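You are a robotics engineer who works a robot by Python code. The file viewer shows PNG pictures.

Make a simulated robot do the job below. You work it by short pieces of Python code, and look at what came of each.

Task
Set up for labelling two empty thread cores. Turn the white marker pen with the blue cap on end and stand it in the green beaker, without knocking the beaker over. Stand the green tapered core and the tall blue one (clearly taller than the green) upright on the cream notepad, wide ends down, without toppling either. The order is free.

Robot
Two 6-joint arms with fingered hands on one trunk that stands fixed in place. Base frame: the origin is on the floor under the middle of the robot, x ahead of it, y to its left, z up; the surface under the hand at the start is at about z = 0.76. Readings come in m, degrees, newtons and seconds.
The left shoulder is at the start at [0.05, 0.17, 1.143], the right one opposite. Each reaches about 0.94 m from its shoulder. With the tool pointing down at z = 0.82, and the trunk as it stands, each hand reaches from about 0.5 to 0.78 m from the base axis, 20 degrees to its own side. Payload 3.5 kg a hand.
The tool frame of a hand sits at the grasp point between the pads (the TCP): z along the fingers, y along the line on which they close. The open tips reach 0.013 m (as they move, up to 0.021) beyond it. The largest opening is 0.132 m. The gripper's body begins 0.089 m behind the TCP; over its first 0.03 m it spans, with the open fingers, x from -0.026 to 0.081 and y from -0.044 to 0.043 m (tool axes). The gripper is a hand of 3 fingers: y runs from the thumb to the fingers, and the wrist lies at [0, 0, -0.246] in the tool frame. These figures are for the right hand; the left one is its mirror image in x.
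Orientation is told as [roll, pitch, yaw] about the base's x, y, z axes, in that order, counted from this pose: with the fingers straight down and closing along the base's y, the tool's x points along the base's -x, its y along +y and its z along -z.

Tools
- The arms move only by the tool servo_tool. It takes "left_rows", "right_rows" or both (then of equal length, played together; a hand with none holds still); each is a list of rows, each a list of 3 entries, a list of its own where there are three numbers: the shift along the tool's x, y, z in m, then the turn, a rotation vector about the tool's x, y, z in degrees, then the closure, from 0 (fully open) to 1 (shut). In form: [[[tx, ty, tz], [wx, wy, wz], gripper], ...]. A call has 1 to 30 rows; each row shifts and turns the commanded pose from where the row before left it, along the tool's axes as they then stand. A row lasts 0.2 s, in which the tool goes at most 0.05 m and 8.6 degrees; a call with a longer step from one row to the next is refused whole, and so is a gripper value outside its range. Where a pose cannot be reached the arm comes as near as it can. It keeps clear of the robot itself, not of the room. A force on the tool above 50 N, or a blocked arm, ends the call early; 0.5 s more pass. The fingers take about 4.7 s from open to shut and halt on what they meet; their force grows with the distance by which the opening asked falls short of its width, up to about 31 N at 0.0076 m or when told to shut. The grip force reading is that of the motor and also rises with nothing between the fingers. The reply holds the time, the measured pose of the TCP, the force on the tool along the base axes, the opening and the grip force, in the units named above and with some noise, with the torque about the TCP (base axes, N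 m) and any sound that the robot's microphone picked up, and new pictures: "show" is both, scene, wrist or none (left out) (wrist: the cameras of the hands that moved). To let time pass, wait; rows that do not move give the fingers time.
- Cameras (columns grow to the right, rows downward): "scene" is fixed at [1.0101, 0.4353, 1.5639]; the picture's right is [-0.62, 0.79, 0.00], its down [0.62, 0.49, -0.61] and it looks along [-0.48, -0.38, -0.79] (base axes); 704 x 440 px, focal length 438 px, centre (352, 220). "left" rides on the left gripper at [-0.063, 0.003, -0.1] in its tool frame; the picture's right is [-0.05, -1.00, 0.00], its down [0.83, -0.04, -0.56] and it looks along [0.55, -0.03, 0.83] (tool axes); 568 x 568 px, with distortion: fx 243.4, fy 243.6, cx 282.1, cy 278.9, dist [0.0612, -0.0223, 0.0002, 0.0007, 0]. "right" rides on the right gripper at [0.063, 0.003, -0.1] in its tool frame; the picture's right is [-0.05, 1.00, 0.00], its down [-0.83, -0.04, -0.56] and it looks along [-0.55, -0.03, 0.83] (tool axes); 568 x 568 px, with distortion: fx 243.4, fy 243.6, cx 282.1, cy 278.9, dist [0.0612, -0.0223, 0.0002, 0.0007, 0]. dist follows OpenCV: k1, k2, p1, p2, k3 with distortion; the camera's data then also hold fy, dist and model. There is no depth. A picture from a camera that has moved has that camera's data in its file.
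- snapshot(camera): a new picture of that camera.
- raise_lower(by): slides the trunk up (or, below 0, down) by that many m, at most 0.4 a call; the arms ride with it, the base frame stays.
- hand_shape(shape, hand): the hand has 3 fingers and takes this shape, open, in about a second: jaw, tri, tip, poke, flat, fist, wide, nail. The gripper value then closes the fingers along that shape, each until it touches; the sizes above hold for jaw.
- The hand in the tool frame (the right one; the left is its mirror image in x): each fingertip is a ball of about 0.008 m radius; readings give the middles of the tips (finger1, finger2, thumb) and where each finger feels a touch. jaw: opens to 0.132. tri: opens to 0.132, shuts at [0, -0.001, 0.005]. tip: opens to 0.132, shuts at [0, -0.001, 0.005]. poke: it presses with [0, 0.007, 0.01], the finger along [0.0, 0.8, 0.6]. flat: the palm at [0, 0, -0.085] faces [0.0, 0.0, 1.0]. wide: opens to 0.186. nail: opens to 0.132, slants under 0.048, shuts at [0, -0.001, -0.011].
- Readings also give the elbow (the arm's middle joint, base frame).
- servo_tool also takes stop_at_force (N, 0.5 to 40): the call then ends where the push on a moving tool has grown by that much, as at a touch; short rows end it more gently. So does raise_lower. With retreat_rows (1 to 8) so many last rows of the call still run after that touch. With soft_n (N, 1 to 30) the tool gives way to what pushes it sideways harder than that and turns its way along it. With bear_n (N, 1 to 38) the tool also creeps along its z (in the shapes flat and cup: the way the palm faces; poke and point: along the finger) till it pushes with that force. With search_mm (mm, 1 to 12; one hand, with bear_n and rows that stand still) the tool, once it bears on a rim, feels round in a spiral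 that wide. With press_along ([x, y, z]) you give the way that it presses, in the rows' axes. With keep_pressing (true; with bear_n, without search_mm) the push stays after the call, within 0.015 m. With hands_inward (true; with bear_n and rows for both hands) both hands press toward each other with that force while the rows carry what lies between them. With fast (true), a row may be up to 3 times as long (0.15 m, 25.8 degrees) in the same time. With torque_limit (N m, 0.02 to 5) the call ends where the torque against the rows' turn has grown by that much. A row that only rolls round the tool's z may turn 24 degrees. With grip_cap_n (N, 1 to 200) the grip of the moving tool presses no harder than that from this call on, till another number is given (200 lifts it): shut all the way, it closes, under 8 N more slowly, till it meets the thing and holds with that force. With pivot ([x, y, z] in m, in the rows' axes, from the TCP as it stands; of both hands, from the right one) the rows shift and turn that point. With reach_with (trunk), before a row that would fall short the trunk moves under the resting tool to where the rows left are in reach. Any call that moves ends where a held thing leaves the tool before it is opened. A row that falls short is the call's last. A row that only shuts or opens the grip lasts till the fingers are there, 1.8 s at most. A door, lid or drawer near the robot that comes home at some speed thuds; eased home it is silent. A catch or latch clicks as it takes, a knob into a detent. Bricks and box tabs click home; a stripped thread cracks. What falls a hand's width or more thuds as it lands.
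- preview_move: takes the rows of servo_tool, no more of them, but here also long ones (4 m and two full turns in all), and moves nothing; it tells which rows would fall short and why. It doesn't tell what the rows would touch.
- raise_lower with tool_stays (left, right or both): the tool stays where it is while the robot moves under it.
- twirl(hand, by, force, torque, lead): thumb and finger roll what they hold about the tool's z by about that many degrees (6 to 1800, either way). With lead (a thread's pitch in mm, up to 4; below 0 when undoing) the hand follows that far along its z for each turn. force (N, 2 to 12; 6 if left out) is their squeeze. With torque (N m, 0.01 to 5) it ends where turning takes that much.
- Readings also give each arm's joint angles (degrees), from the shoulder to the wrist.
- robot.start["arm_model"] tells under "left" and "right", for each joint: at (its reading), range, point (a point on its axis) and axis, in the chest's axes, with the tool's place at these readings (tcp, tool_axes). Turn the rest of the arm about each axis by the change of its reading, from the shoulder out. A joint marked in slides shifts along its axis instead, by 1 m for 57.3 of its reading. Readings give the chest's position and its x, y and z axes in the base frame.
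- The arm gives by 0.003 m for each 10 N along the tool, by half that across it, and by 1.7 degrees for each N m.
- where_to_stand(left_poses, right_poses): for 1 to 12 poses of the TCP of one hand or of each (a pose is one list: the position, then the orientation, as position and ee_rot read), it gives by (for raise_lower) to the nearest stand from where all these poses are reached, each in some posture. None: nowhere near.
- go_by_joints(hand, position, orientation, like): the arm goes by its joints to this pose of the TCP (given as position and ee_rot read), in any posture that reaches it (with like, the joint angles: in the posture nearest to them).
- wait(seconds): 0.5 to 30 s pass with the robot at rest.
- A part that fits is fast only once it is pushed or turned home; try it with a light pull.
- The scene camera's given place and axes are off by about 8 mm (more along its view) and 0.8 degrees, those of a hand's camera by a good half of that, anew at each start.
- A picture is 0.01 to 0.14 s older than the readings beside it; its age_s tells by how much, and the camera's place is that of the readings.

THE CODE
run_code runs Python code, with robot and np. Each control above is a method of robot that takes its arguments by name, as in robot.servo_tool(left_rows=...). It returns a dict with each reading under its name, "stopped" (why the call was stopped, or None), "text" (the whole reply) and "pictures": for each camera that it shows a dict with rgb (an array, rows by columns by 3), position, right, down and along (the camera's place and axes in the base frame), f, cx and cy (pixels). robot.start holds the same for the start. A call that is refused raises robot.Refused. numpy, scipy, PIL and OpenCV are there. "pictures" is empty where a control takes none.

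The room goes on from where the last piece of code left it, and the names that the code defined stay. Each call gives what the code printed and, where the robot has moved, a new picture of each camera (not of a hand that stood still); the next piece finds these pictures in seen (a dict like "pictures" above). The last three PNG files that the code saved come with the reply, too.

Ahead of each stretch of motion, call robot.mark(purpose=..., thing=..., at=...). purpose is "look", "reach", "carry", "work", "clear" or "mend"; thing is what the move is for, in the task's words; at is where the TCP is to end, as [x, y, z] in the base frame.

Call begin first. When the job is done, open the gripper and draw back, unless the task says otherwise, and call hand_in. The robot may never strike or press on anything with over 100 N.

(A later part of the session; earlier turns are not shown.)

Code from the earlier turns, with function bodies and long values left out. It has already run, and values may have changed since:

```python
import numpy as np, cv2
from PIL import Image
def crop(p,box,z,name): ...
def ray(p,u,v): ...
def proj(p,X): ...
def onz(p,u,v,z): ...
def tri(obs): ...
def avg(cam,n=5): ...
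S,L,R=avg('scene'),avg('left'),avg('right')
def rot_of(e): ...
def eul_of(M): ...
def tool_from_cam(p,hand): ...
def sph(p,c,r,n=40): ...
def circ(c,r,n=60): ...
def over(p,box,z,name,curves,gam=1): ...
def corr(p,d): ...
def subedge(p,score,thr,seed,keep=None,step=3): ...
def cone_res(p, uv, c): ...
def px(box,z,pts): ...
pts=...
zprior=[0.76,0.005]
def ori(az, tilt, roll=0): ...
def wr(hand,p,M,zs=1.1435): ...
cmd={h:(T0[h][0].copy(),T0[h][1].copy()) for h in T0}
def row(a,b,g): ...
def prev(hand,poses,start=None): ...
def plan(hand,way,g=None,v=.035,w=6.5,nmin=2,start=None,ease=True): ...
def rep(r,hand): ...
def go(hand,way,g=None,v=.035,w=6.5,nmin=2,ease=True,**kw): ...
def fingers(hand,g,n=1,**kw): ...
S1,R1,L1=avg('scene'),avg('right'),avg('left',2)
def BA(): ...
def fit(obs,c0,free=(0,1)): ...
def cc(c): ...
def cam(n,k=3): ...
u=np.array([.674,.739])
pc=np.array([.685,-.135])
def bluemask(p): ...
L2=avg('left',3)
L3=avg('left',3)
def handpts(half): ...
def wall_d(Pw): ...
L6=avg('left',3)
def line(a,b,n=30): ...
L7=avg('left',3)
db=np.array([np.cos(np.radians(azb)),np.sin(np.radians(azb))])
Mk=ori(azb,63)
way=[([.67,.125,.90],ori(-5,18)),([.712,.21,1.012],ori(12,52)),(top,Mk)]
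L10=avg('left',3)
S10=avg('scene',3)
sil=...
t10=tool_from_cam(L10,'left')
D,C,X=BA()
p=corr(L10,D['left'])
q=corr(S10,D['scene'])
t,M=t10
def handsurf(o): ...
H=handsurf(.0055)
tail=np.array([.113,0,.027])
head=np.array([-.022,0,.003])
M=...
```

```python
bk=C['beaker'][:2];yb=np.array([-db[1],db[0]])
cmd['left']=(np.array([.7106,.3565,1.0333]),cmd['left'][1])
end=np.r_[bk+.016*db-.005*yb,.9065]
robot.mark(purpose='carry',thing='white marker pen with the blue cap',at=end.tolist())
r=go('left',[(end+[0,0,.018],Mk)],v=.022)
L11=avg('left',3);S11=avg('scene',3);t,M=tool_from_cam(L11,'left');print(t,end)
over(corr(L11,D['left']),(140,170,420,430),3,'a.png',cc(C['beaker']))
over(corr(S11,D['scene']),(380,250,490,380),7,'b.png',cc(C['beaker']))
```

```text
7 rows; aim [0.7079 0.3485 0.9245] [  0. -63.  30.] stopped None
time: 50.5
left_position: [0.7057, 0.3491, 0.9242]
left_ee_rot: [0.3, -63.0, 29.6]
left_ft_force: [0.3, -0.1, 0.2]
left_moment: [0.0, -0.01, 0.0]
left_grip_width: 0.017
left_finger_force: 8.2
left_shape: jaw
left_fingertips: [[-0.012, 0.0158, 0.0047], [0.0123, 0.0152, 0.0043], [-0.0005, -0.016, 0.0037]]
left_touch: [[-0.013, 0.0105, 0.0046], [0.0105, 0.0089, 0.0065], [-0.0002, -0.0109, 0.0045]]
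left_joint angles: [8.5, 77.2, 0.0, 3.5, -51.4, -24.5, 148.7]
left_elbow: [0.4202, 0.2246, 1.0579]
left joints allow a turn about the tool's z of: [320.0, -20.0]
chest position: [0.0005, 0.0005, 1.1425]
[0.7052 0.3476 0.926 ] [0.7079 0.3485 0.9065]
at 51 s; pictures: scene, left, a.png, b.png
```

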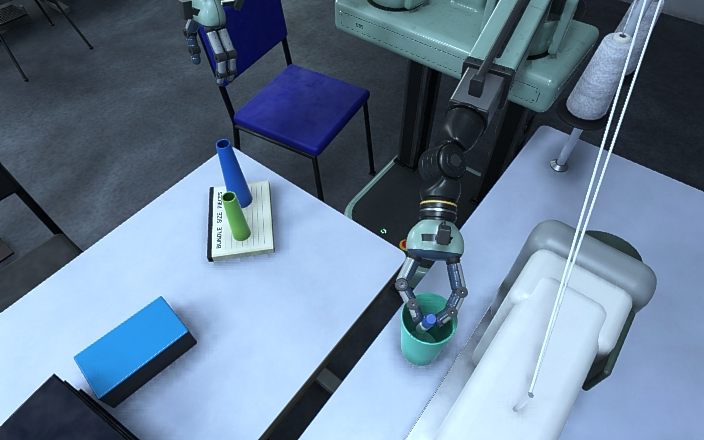

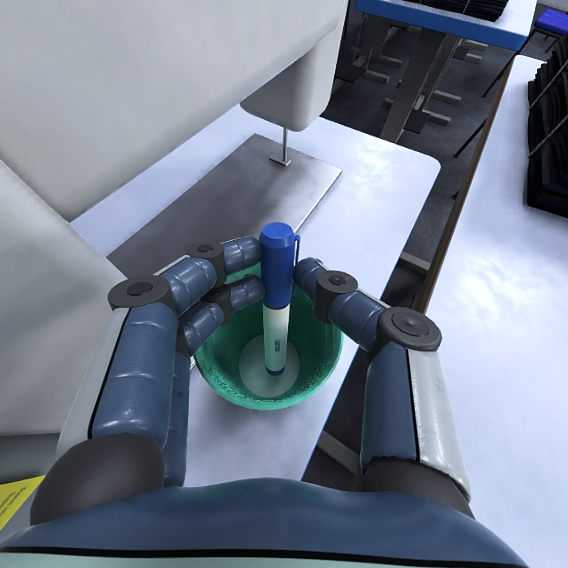

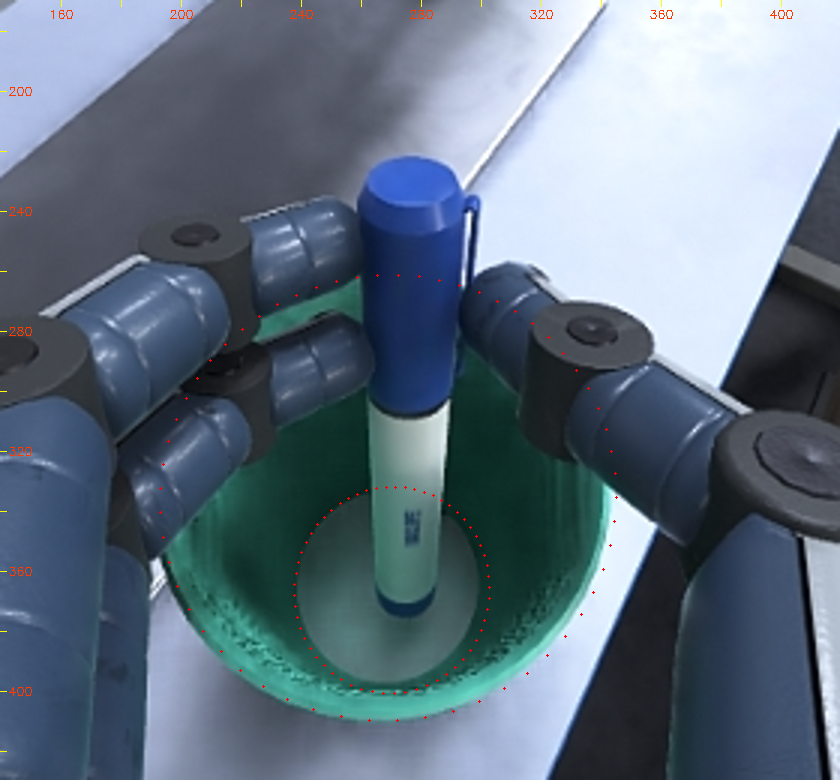

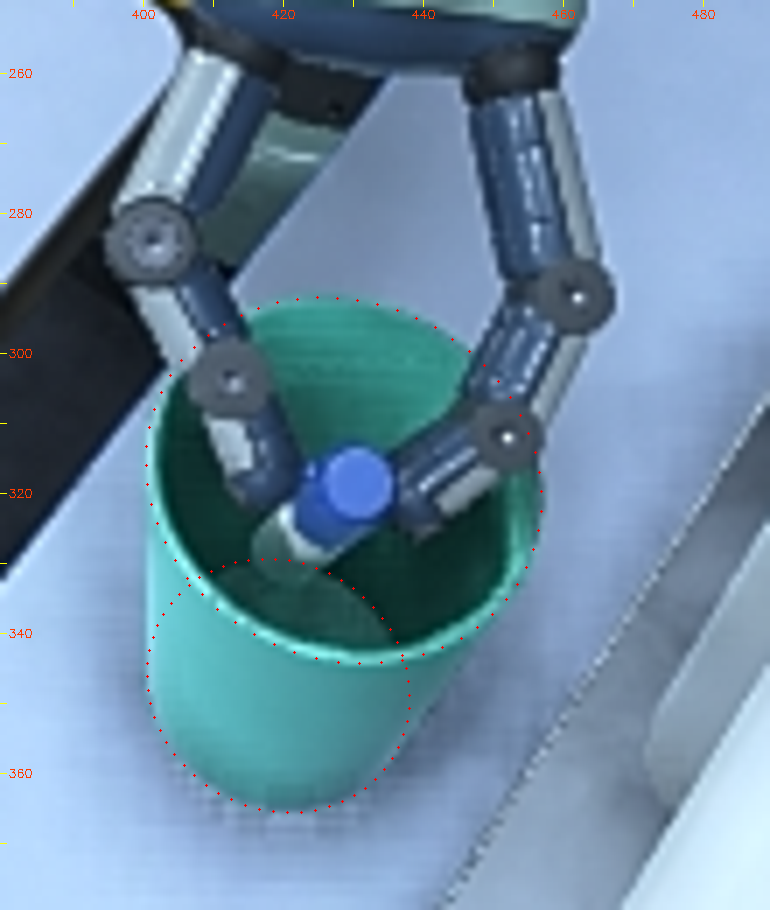

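```python
r=go('left',[(end+[.0015,.001,-.002],Mk)],v=.0035,ease=False,stop_at_force=1.5)
L12=avg('left',3);S12=avg('scene',3);t,M=tool_from_cam(L12,'left');print(t,end)
Hh=handsurf(.0055);print('clearance',(wall_d(t-np.r_[bk,.7601]+Hh[:,:3]@M.T)-Hh[:,3]).min(),'tail',t+M@tail)
over(corr(L12,D['left']),(140,170,420,430),3,'a.png',cc(C['beaker']))
over(corr(S12,D['scene']),(380,250,490,380),7,'b.png',cc(C['beaker']))
```

```text
6 rows; aim [0.7094 0.3495 0.9045] [  0. -63.  30.] stopped None
time: 52.2
left_position: [0.7075, 0.35, 0.9022]
left_ee_rot: [0.3, -63.0, 29.7]
left_ft_force: [-0.5, 0.2, 0.1]
left_moment: [0.02, 0.0, 0.0]
left_grip_width: 0.017
left_finger_force: 8.1
left_shape: jaw
left_fingertips: [[-0.012, 0.0158, 0.0047], [0.0123, 0.0152, 0.0043], [-0.0005, -0.016, 0.0037]]
left_touch: [[-0.012, 0.0102, 0.0045], [0.0113, 0.0085, 0.0067], [-0.0006, -0.0097, 0.0044]]
left_joint angles: [8.6, 74.8, 0.0, 4.0, -55.7, -23.0, 153.4]
left_elbow: [0.4238, 0.2256, 1.0416]
left joints allow a turn about the tool's z of: [320.0, -20.0]
chest position: [0.0005, 0.0005, 1.1425]
[0.7077 0.3487 0.9027] [0.7079 0.3485 0.9065]
clearance 0.0018827918267662312 tail [0.6837 0.3351 0.7898]
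at 52 s; pictures: scene, left, a.png, b.png
```

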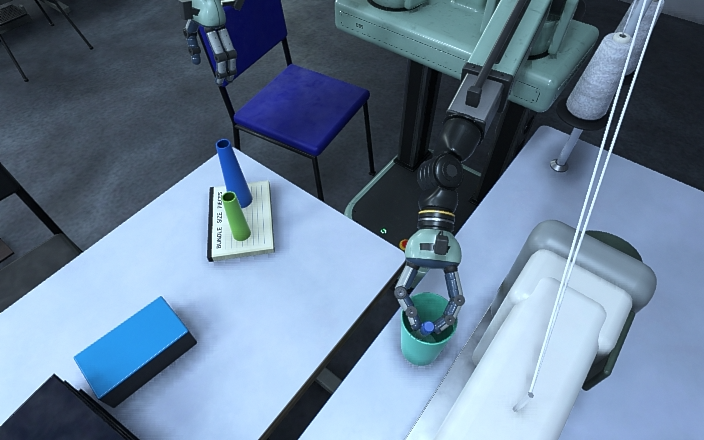

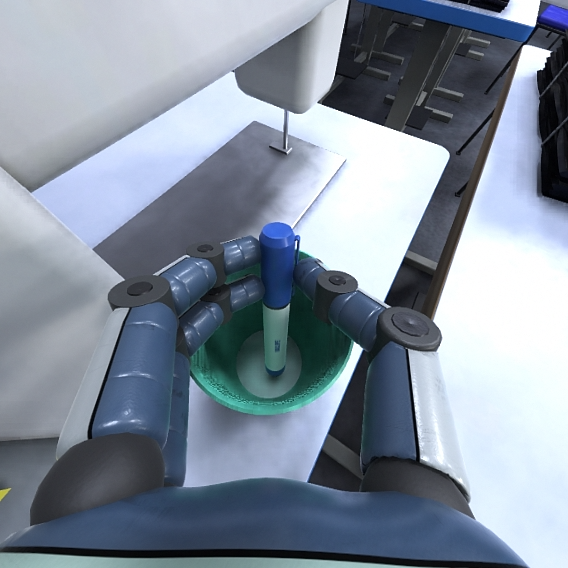

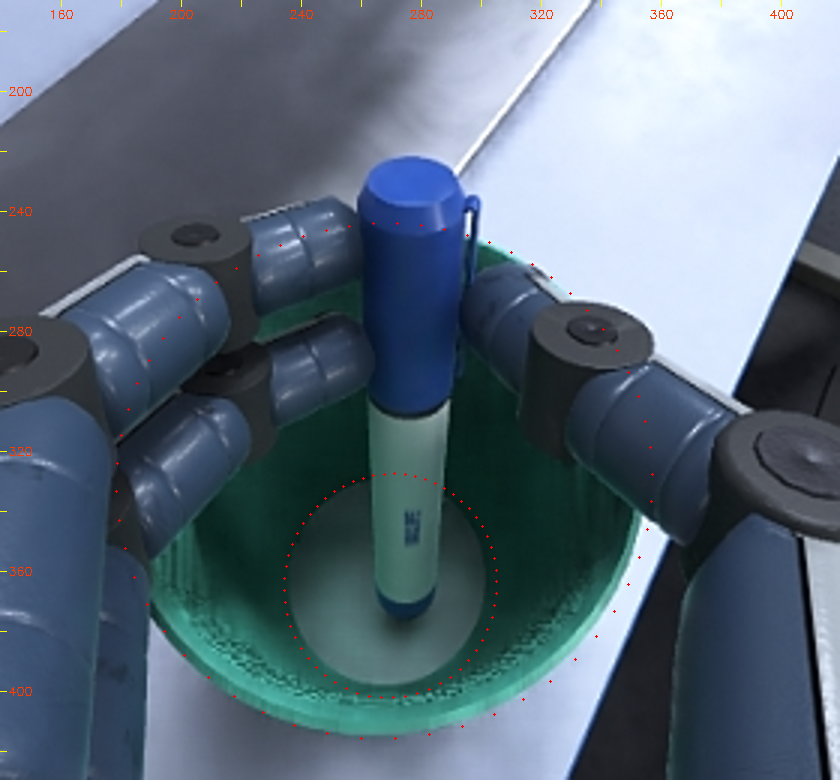

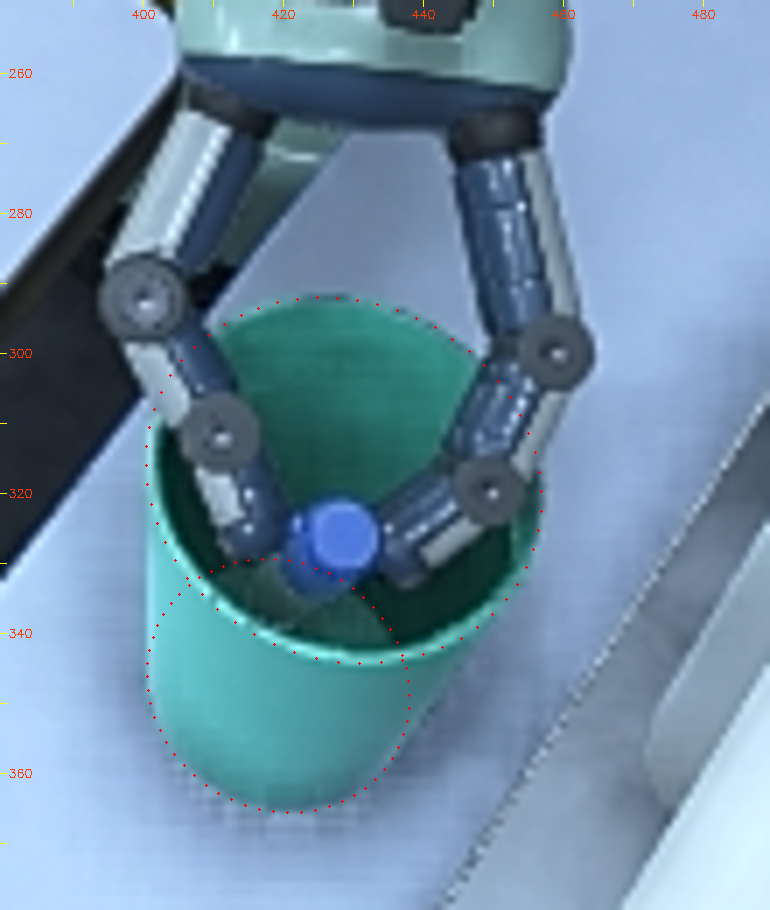

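```python
out=[.66,.26,1.02]
robot.mark(purpose='clear',thing='white marker pen with the blue cap',at=out)
r=fingers('left',.795,3)
crop(avg('scene',3),(380,250,490,380),7,'b.png')
```

```text
time: 53.5
left_position: [0.7075, 0.35, 0.9022]
left_ee_rot: [0.2, -62.9, 29.6]
left_ft_force: [0.7, 0.7, 0.2]
left_mean force: [-0.08, -0.24, 0.1]
left_moment: [0.02, 0.0, 0.01]
left_grip_width: 0.0261
left_finger_force: 0.0
left_shape: jaw
left_fingertips: [[-0.0116, 0.0208, 0.0053], [0.0115, 0.0209, 0.005], [-0.0003, -0.0215, 0.004]]
left_joint angles: [8.6, 74.8, 0.0, 4.0, -55.6, -23.0, 153.3]
left_elbow: [0.4238, 0.2256, 1.0416]
left joints allow a turn about the tool's z of: [320.0, -20.0]
chest position: [0.0004, 0.0005, 1.1425]
at 54 s; pictures: scene, left, b.png
```

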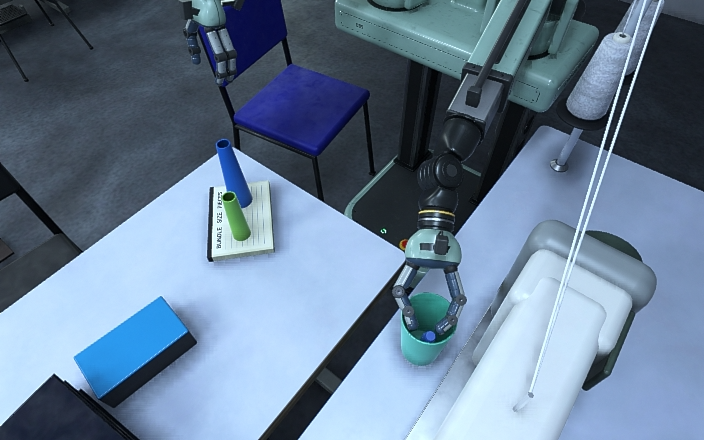

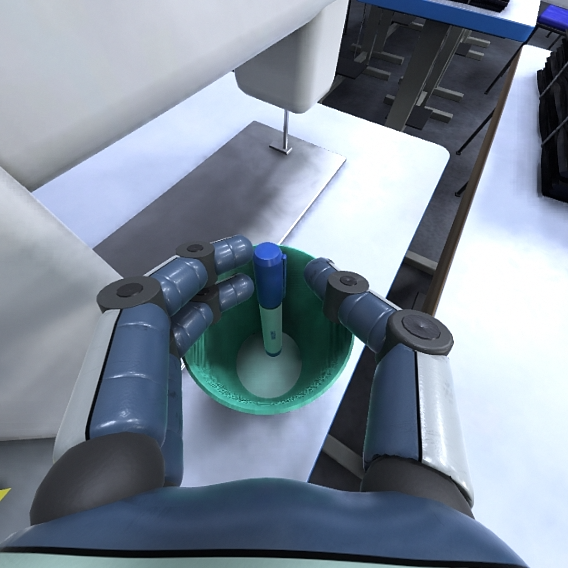

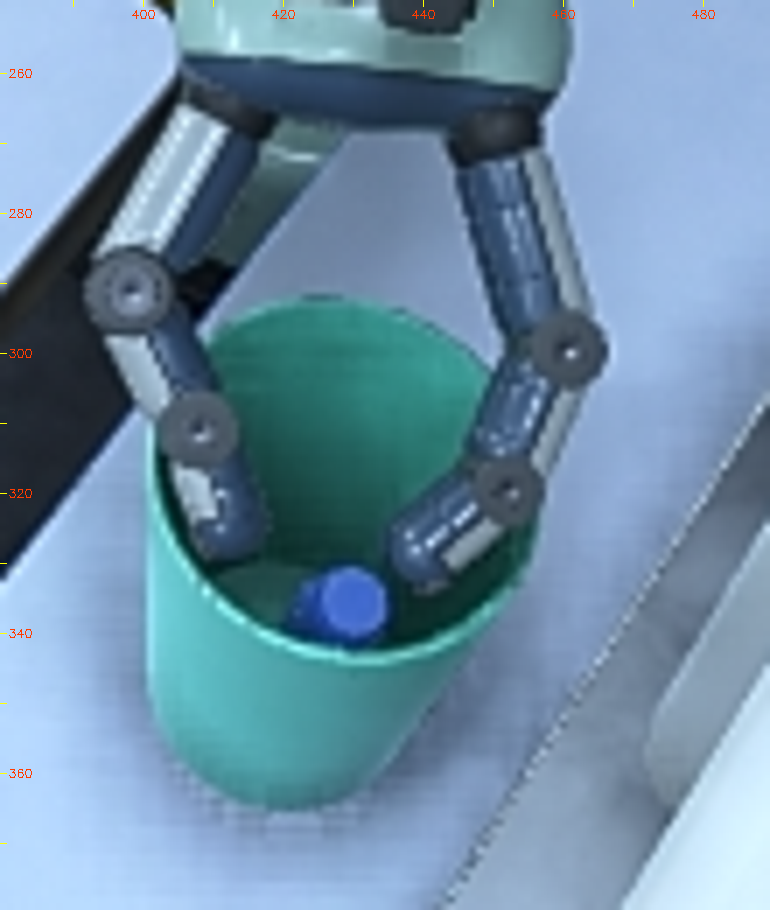

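```python
t,M=cmd['left']
rows,ps=plan('left',[(t+[-.003,-.002,.05],M),(out,ori(15,42))],v=.022,w=5)
for rw,(q,_) in zip(rows,ps):
    if q[2]>t[2]+.05: rw[2]=.4
r=robot.servo_tool(left_rows=rows);rep(r,'left')
S13,R13=avg('scene'),avg('right')
over(corr(S13,D['scene']),(190,125,300,275),7,'a.png',cc(np.r_[pc+.053*u,.7784,C['green'][3:]])+cc(np.r_[pc-.051*u,.7784,C['blue'][3:]]))
over(corr(S13,D['scene']),(380,270,490,380),7,'b.png',cc(C['beaker']))
d=np.abs(S13['rgb'].astype(int)-S['rgb'])
Image.fromarray(np.clip(d*3,0,255).astype(np.uint8)).resize((1408,880)).save('c.png')
```

```text
time: 56.1
left_position: [0.6589, 0.2606, 1.0182]
left_ee_rot: [0.3, -41.8, 14.7]
left_ft_force: [0.1, 0.1, -0.1]
left_moment: [0.0, 0.03, 0.0]
left_grip_width: 0.0789
left_finger_force: 0.1
left_shape: jaw
left_fingertips: [[-0.0121, 0.0479, 0.0046], [0.0119, 0.0478, 0.0052], [0.0001, -0.0499, 0.0032]]
left_joint angles: [6.0, 97.6, 0.0, 2.1, -7.3, -56.4, 100.5]
left_elbow: [0.4022, 0.208, 1.1894]
left joints allow a turn about the tool's z of: [270.0, -70.0]
chest position: [0.0004, 0.0004, 1.1425]
at 56 s; pictures: scene, left, a.png, b.png, c.png
```

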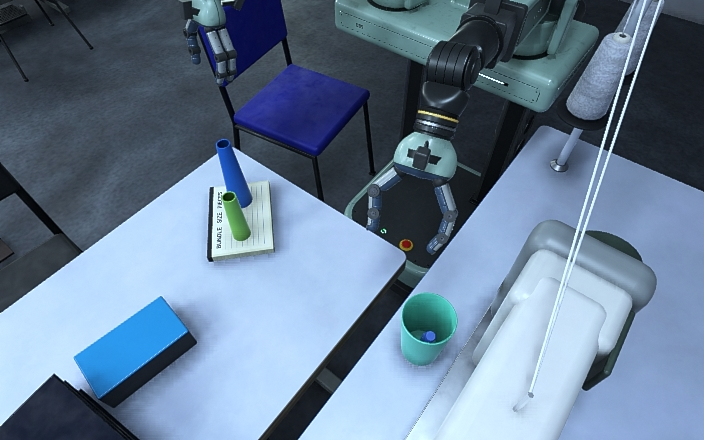

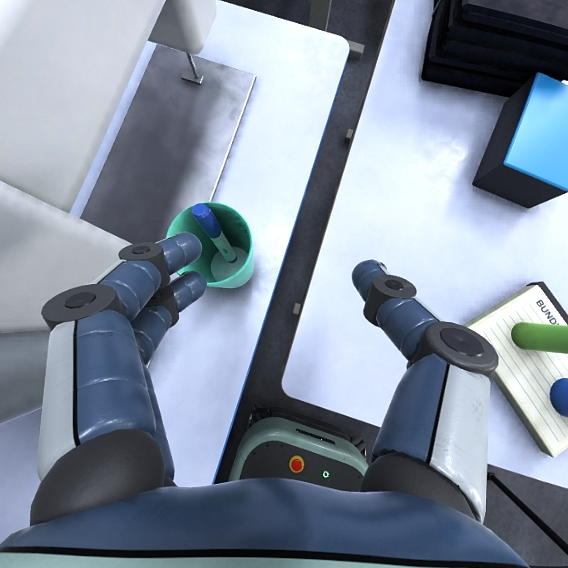

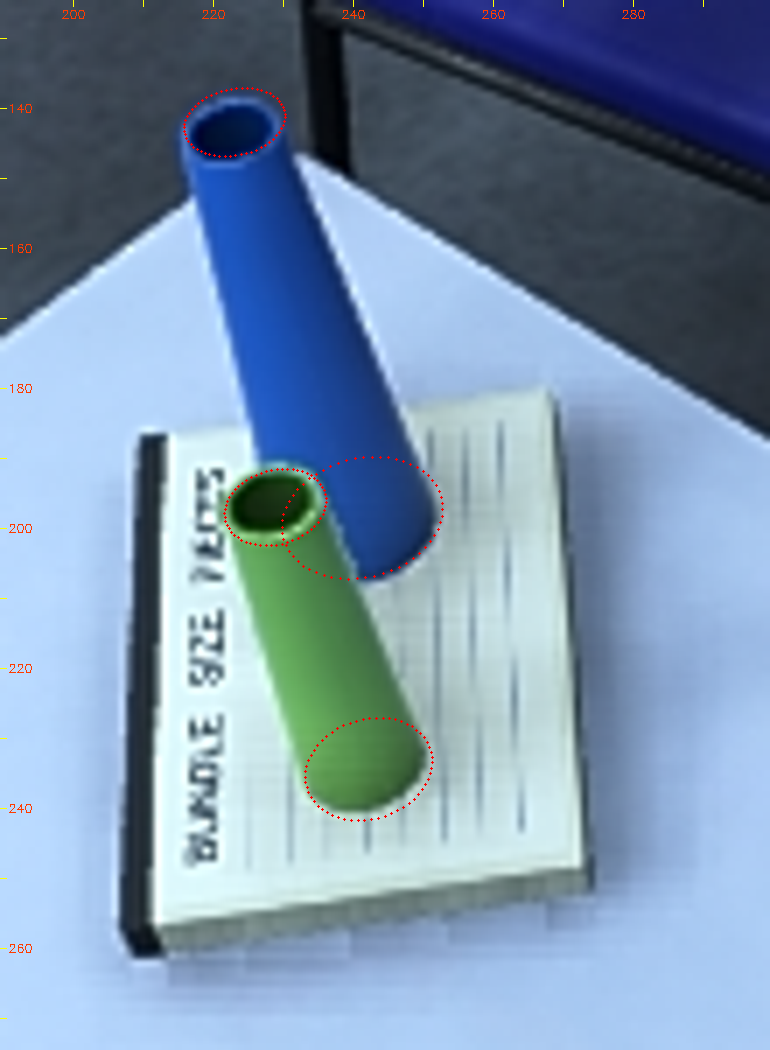

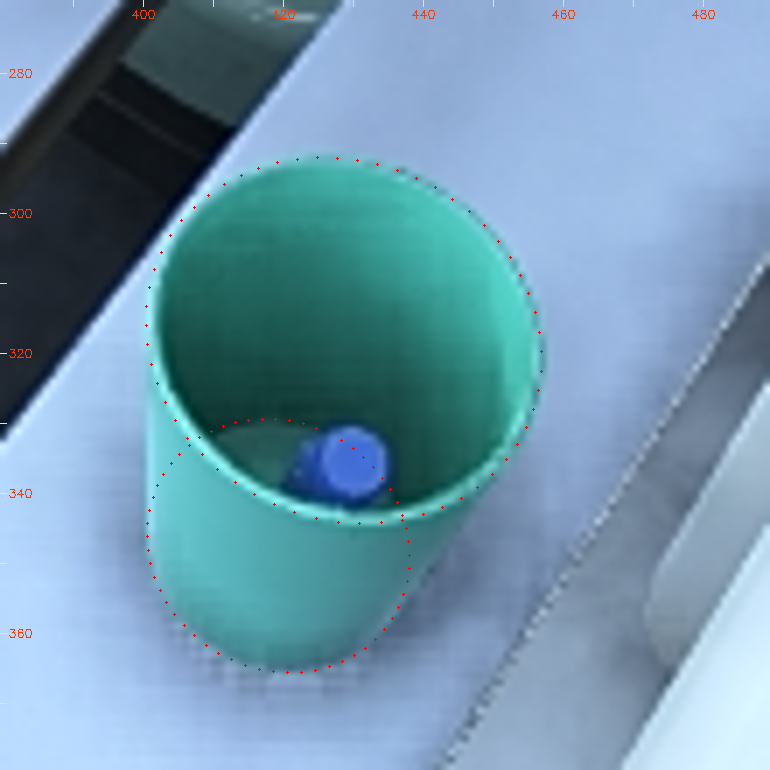

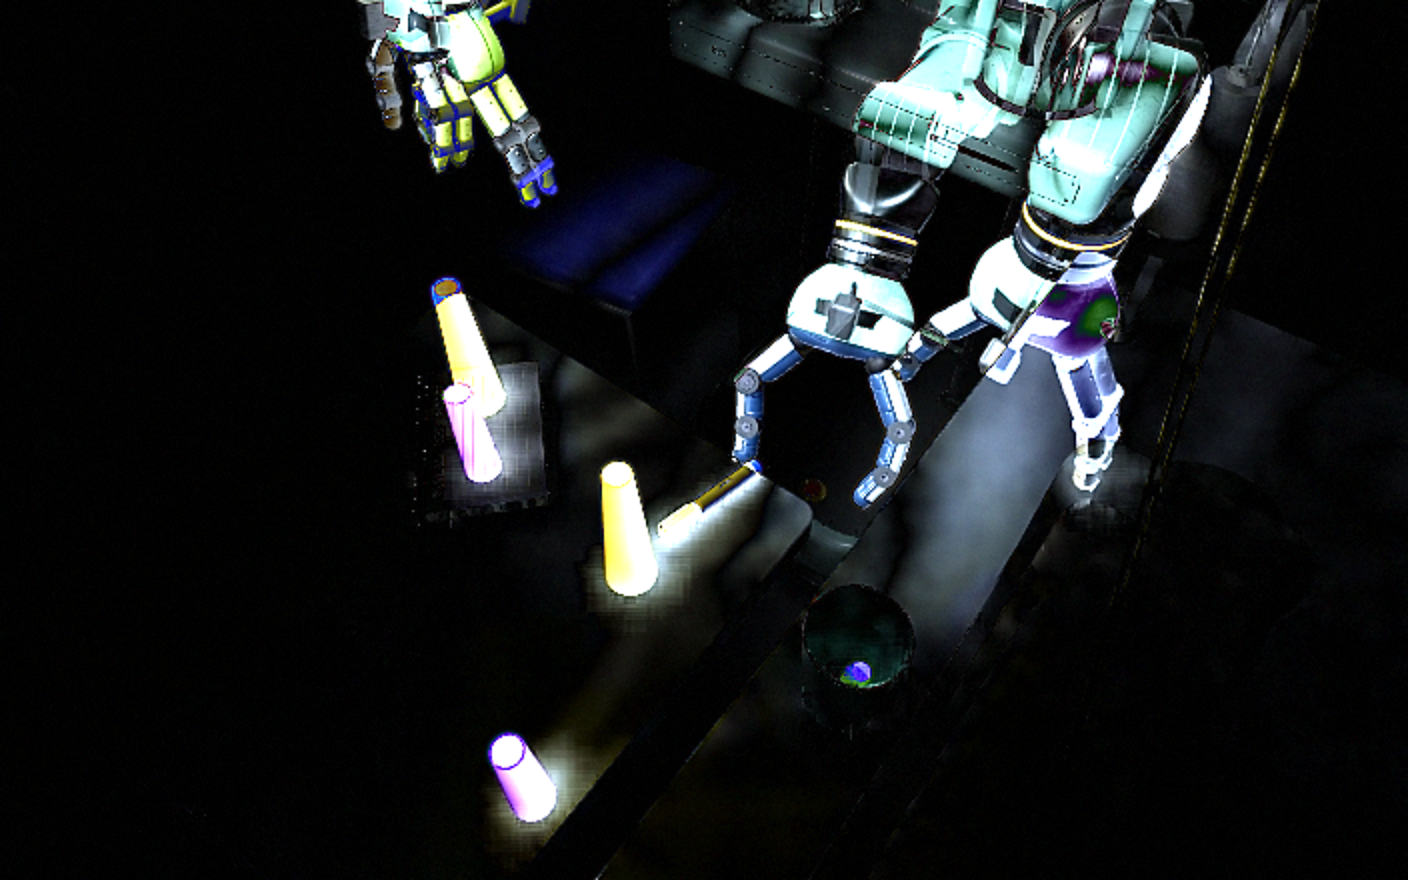

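Request:
hand_in()

```text
Handed in.
```

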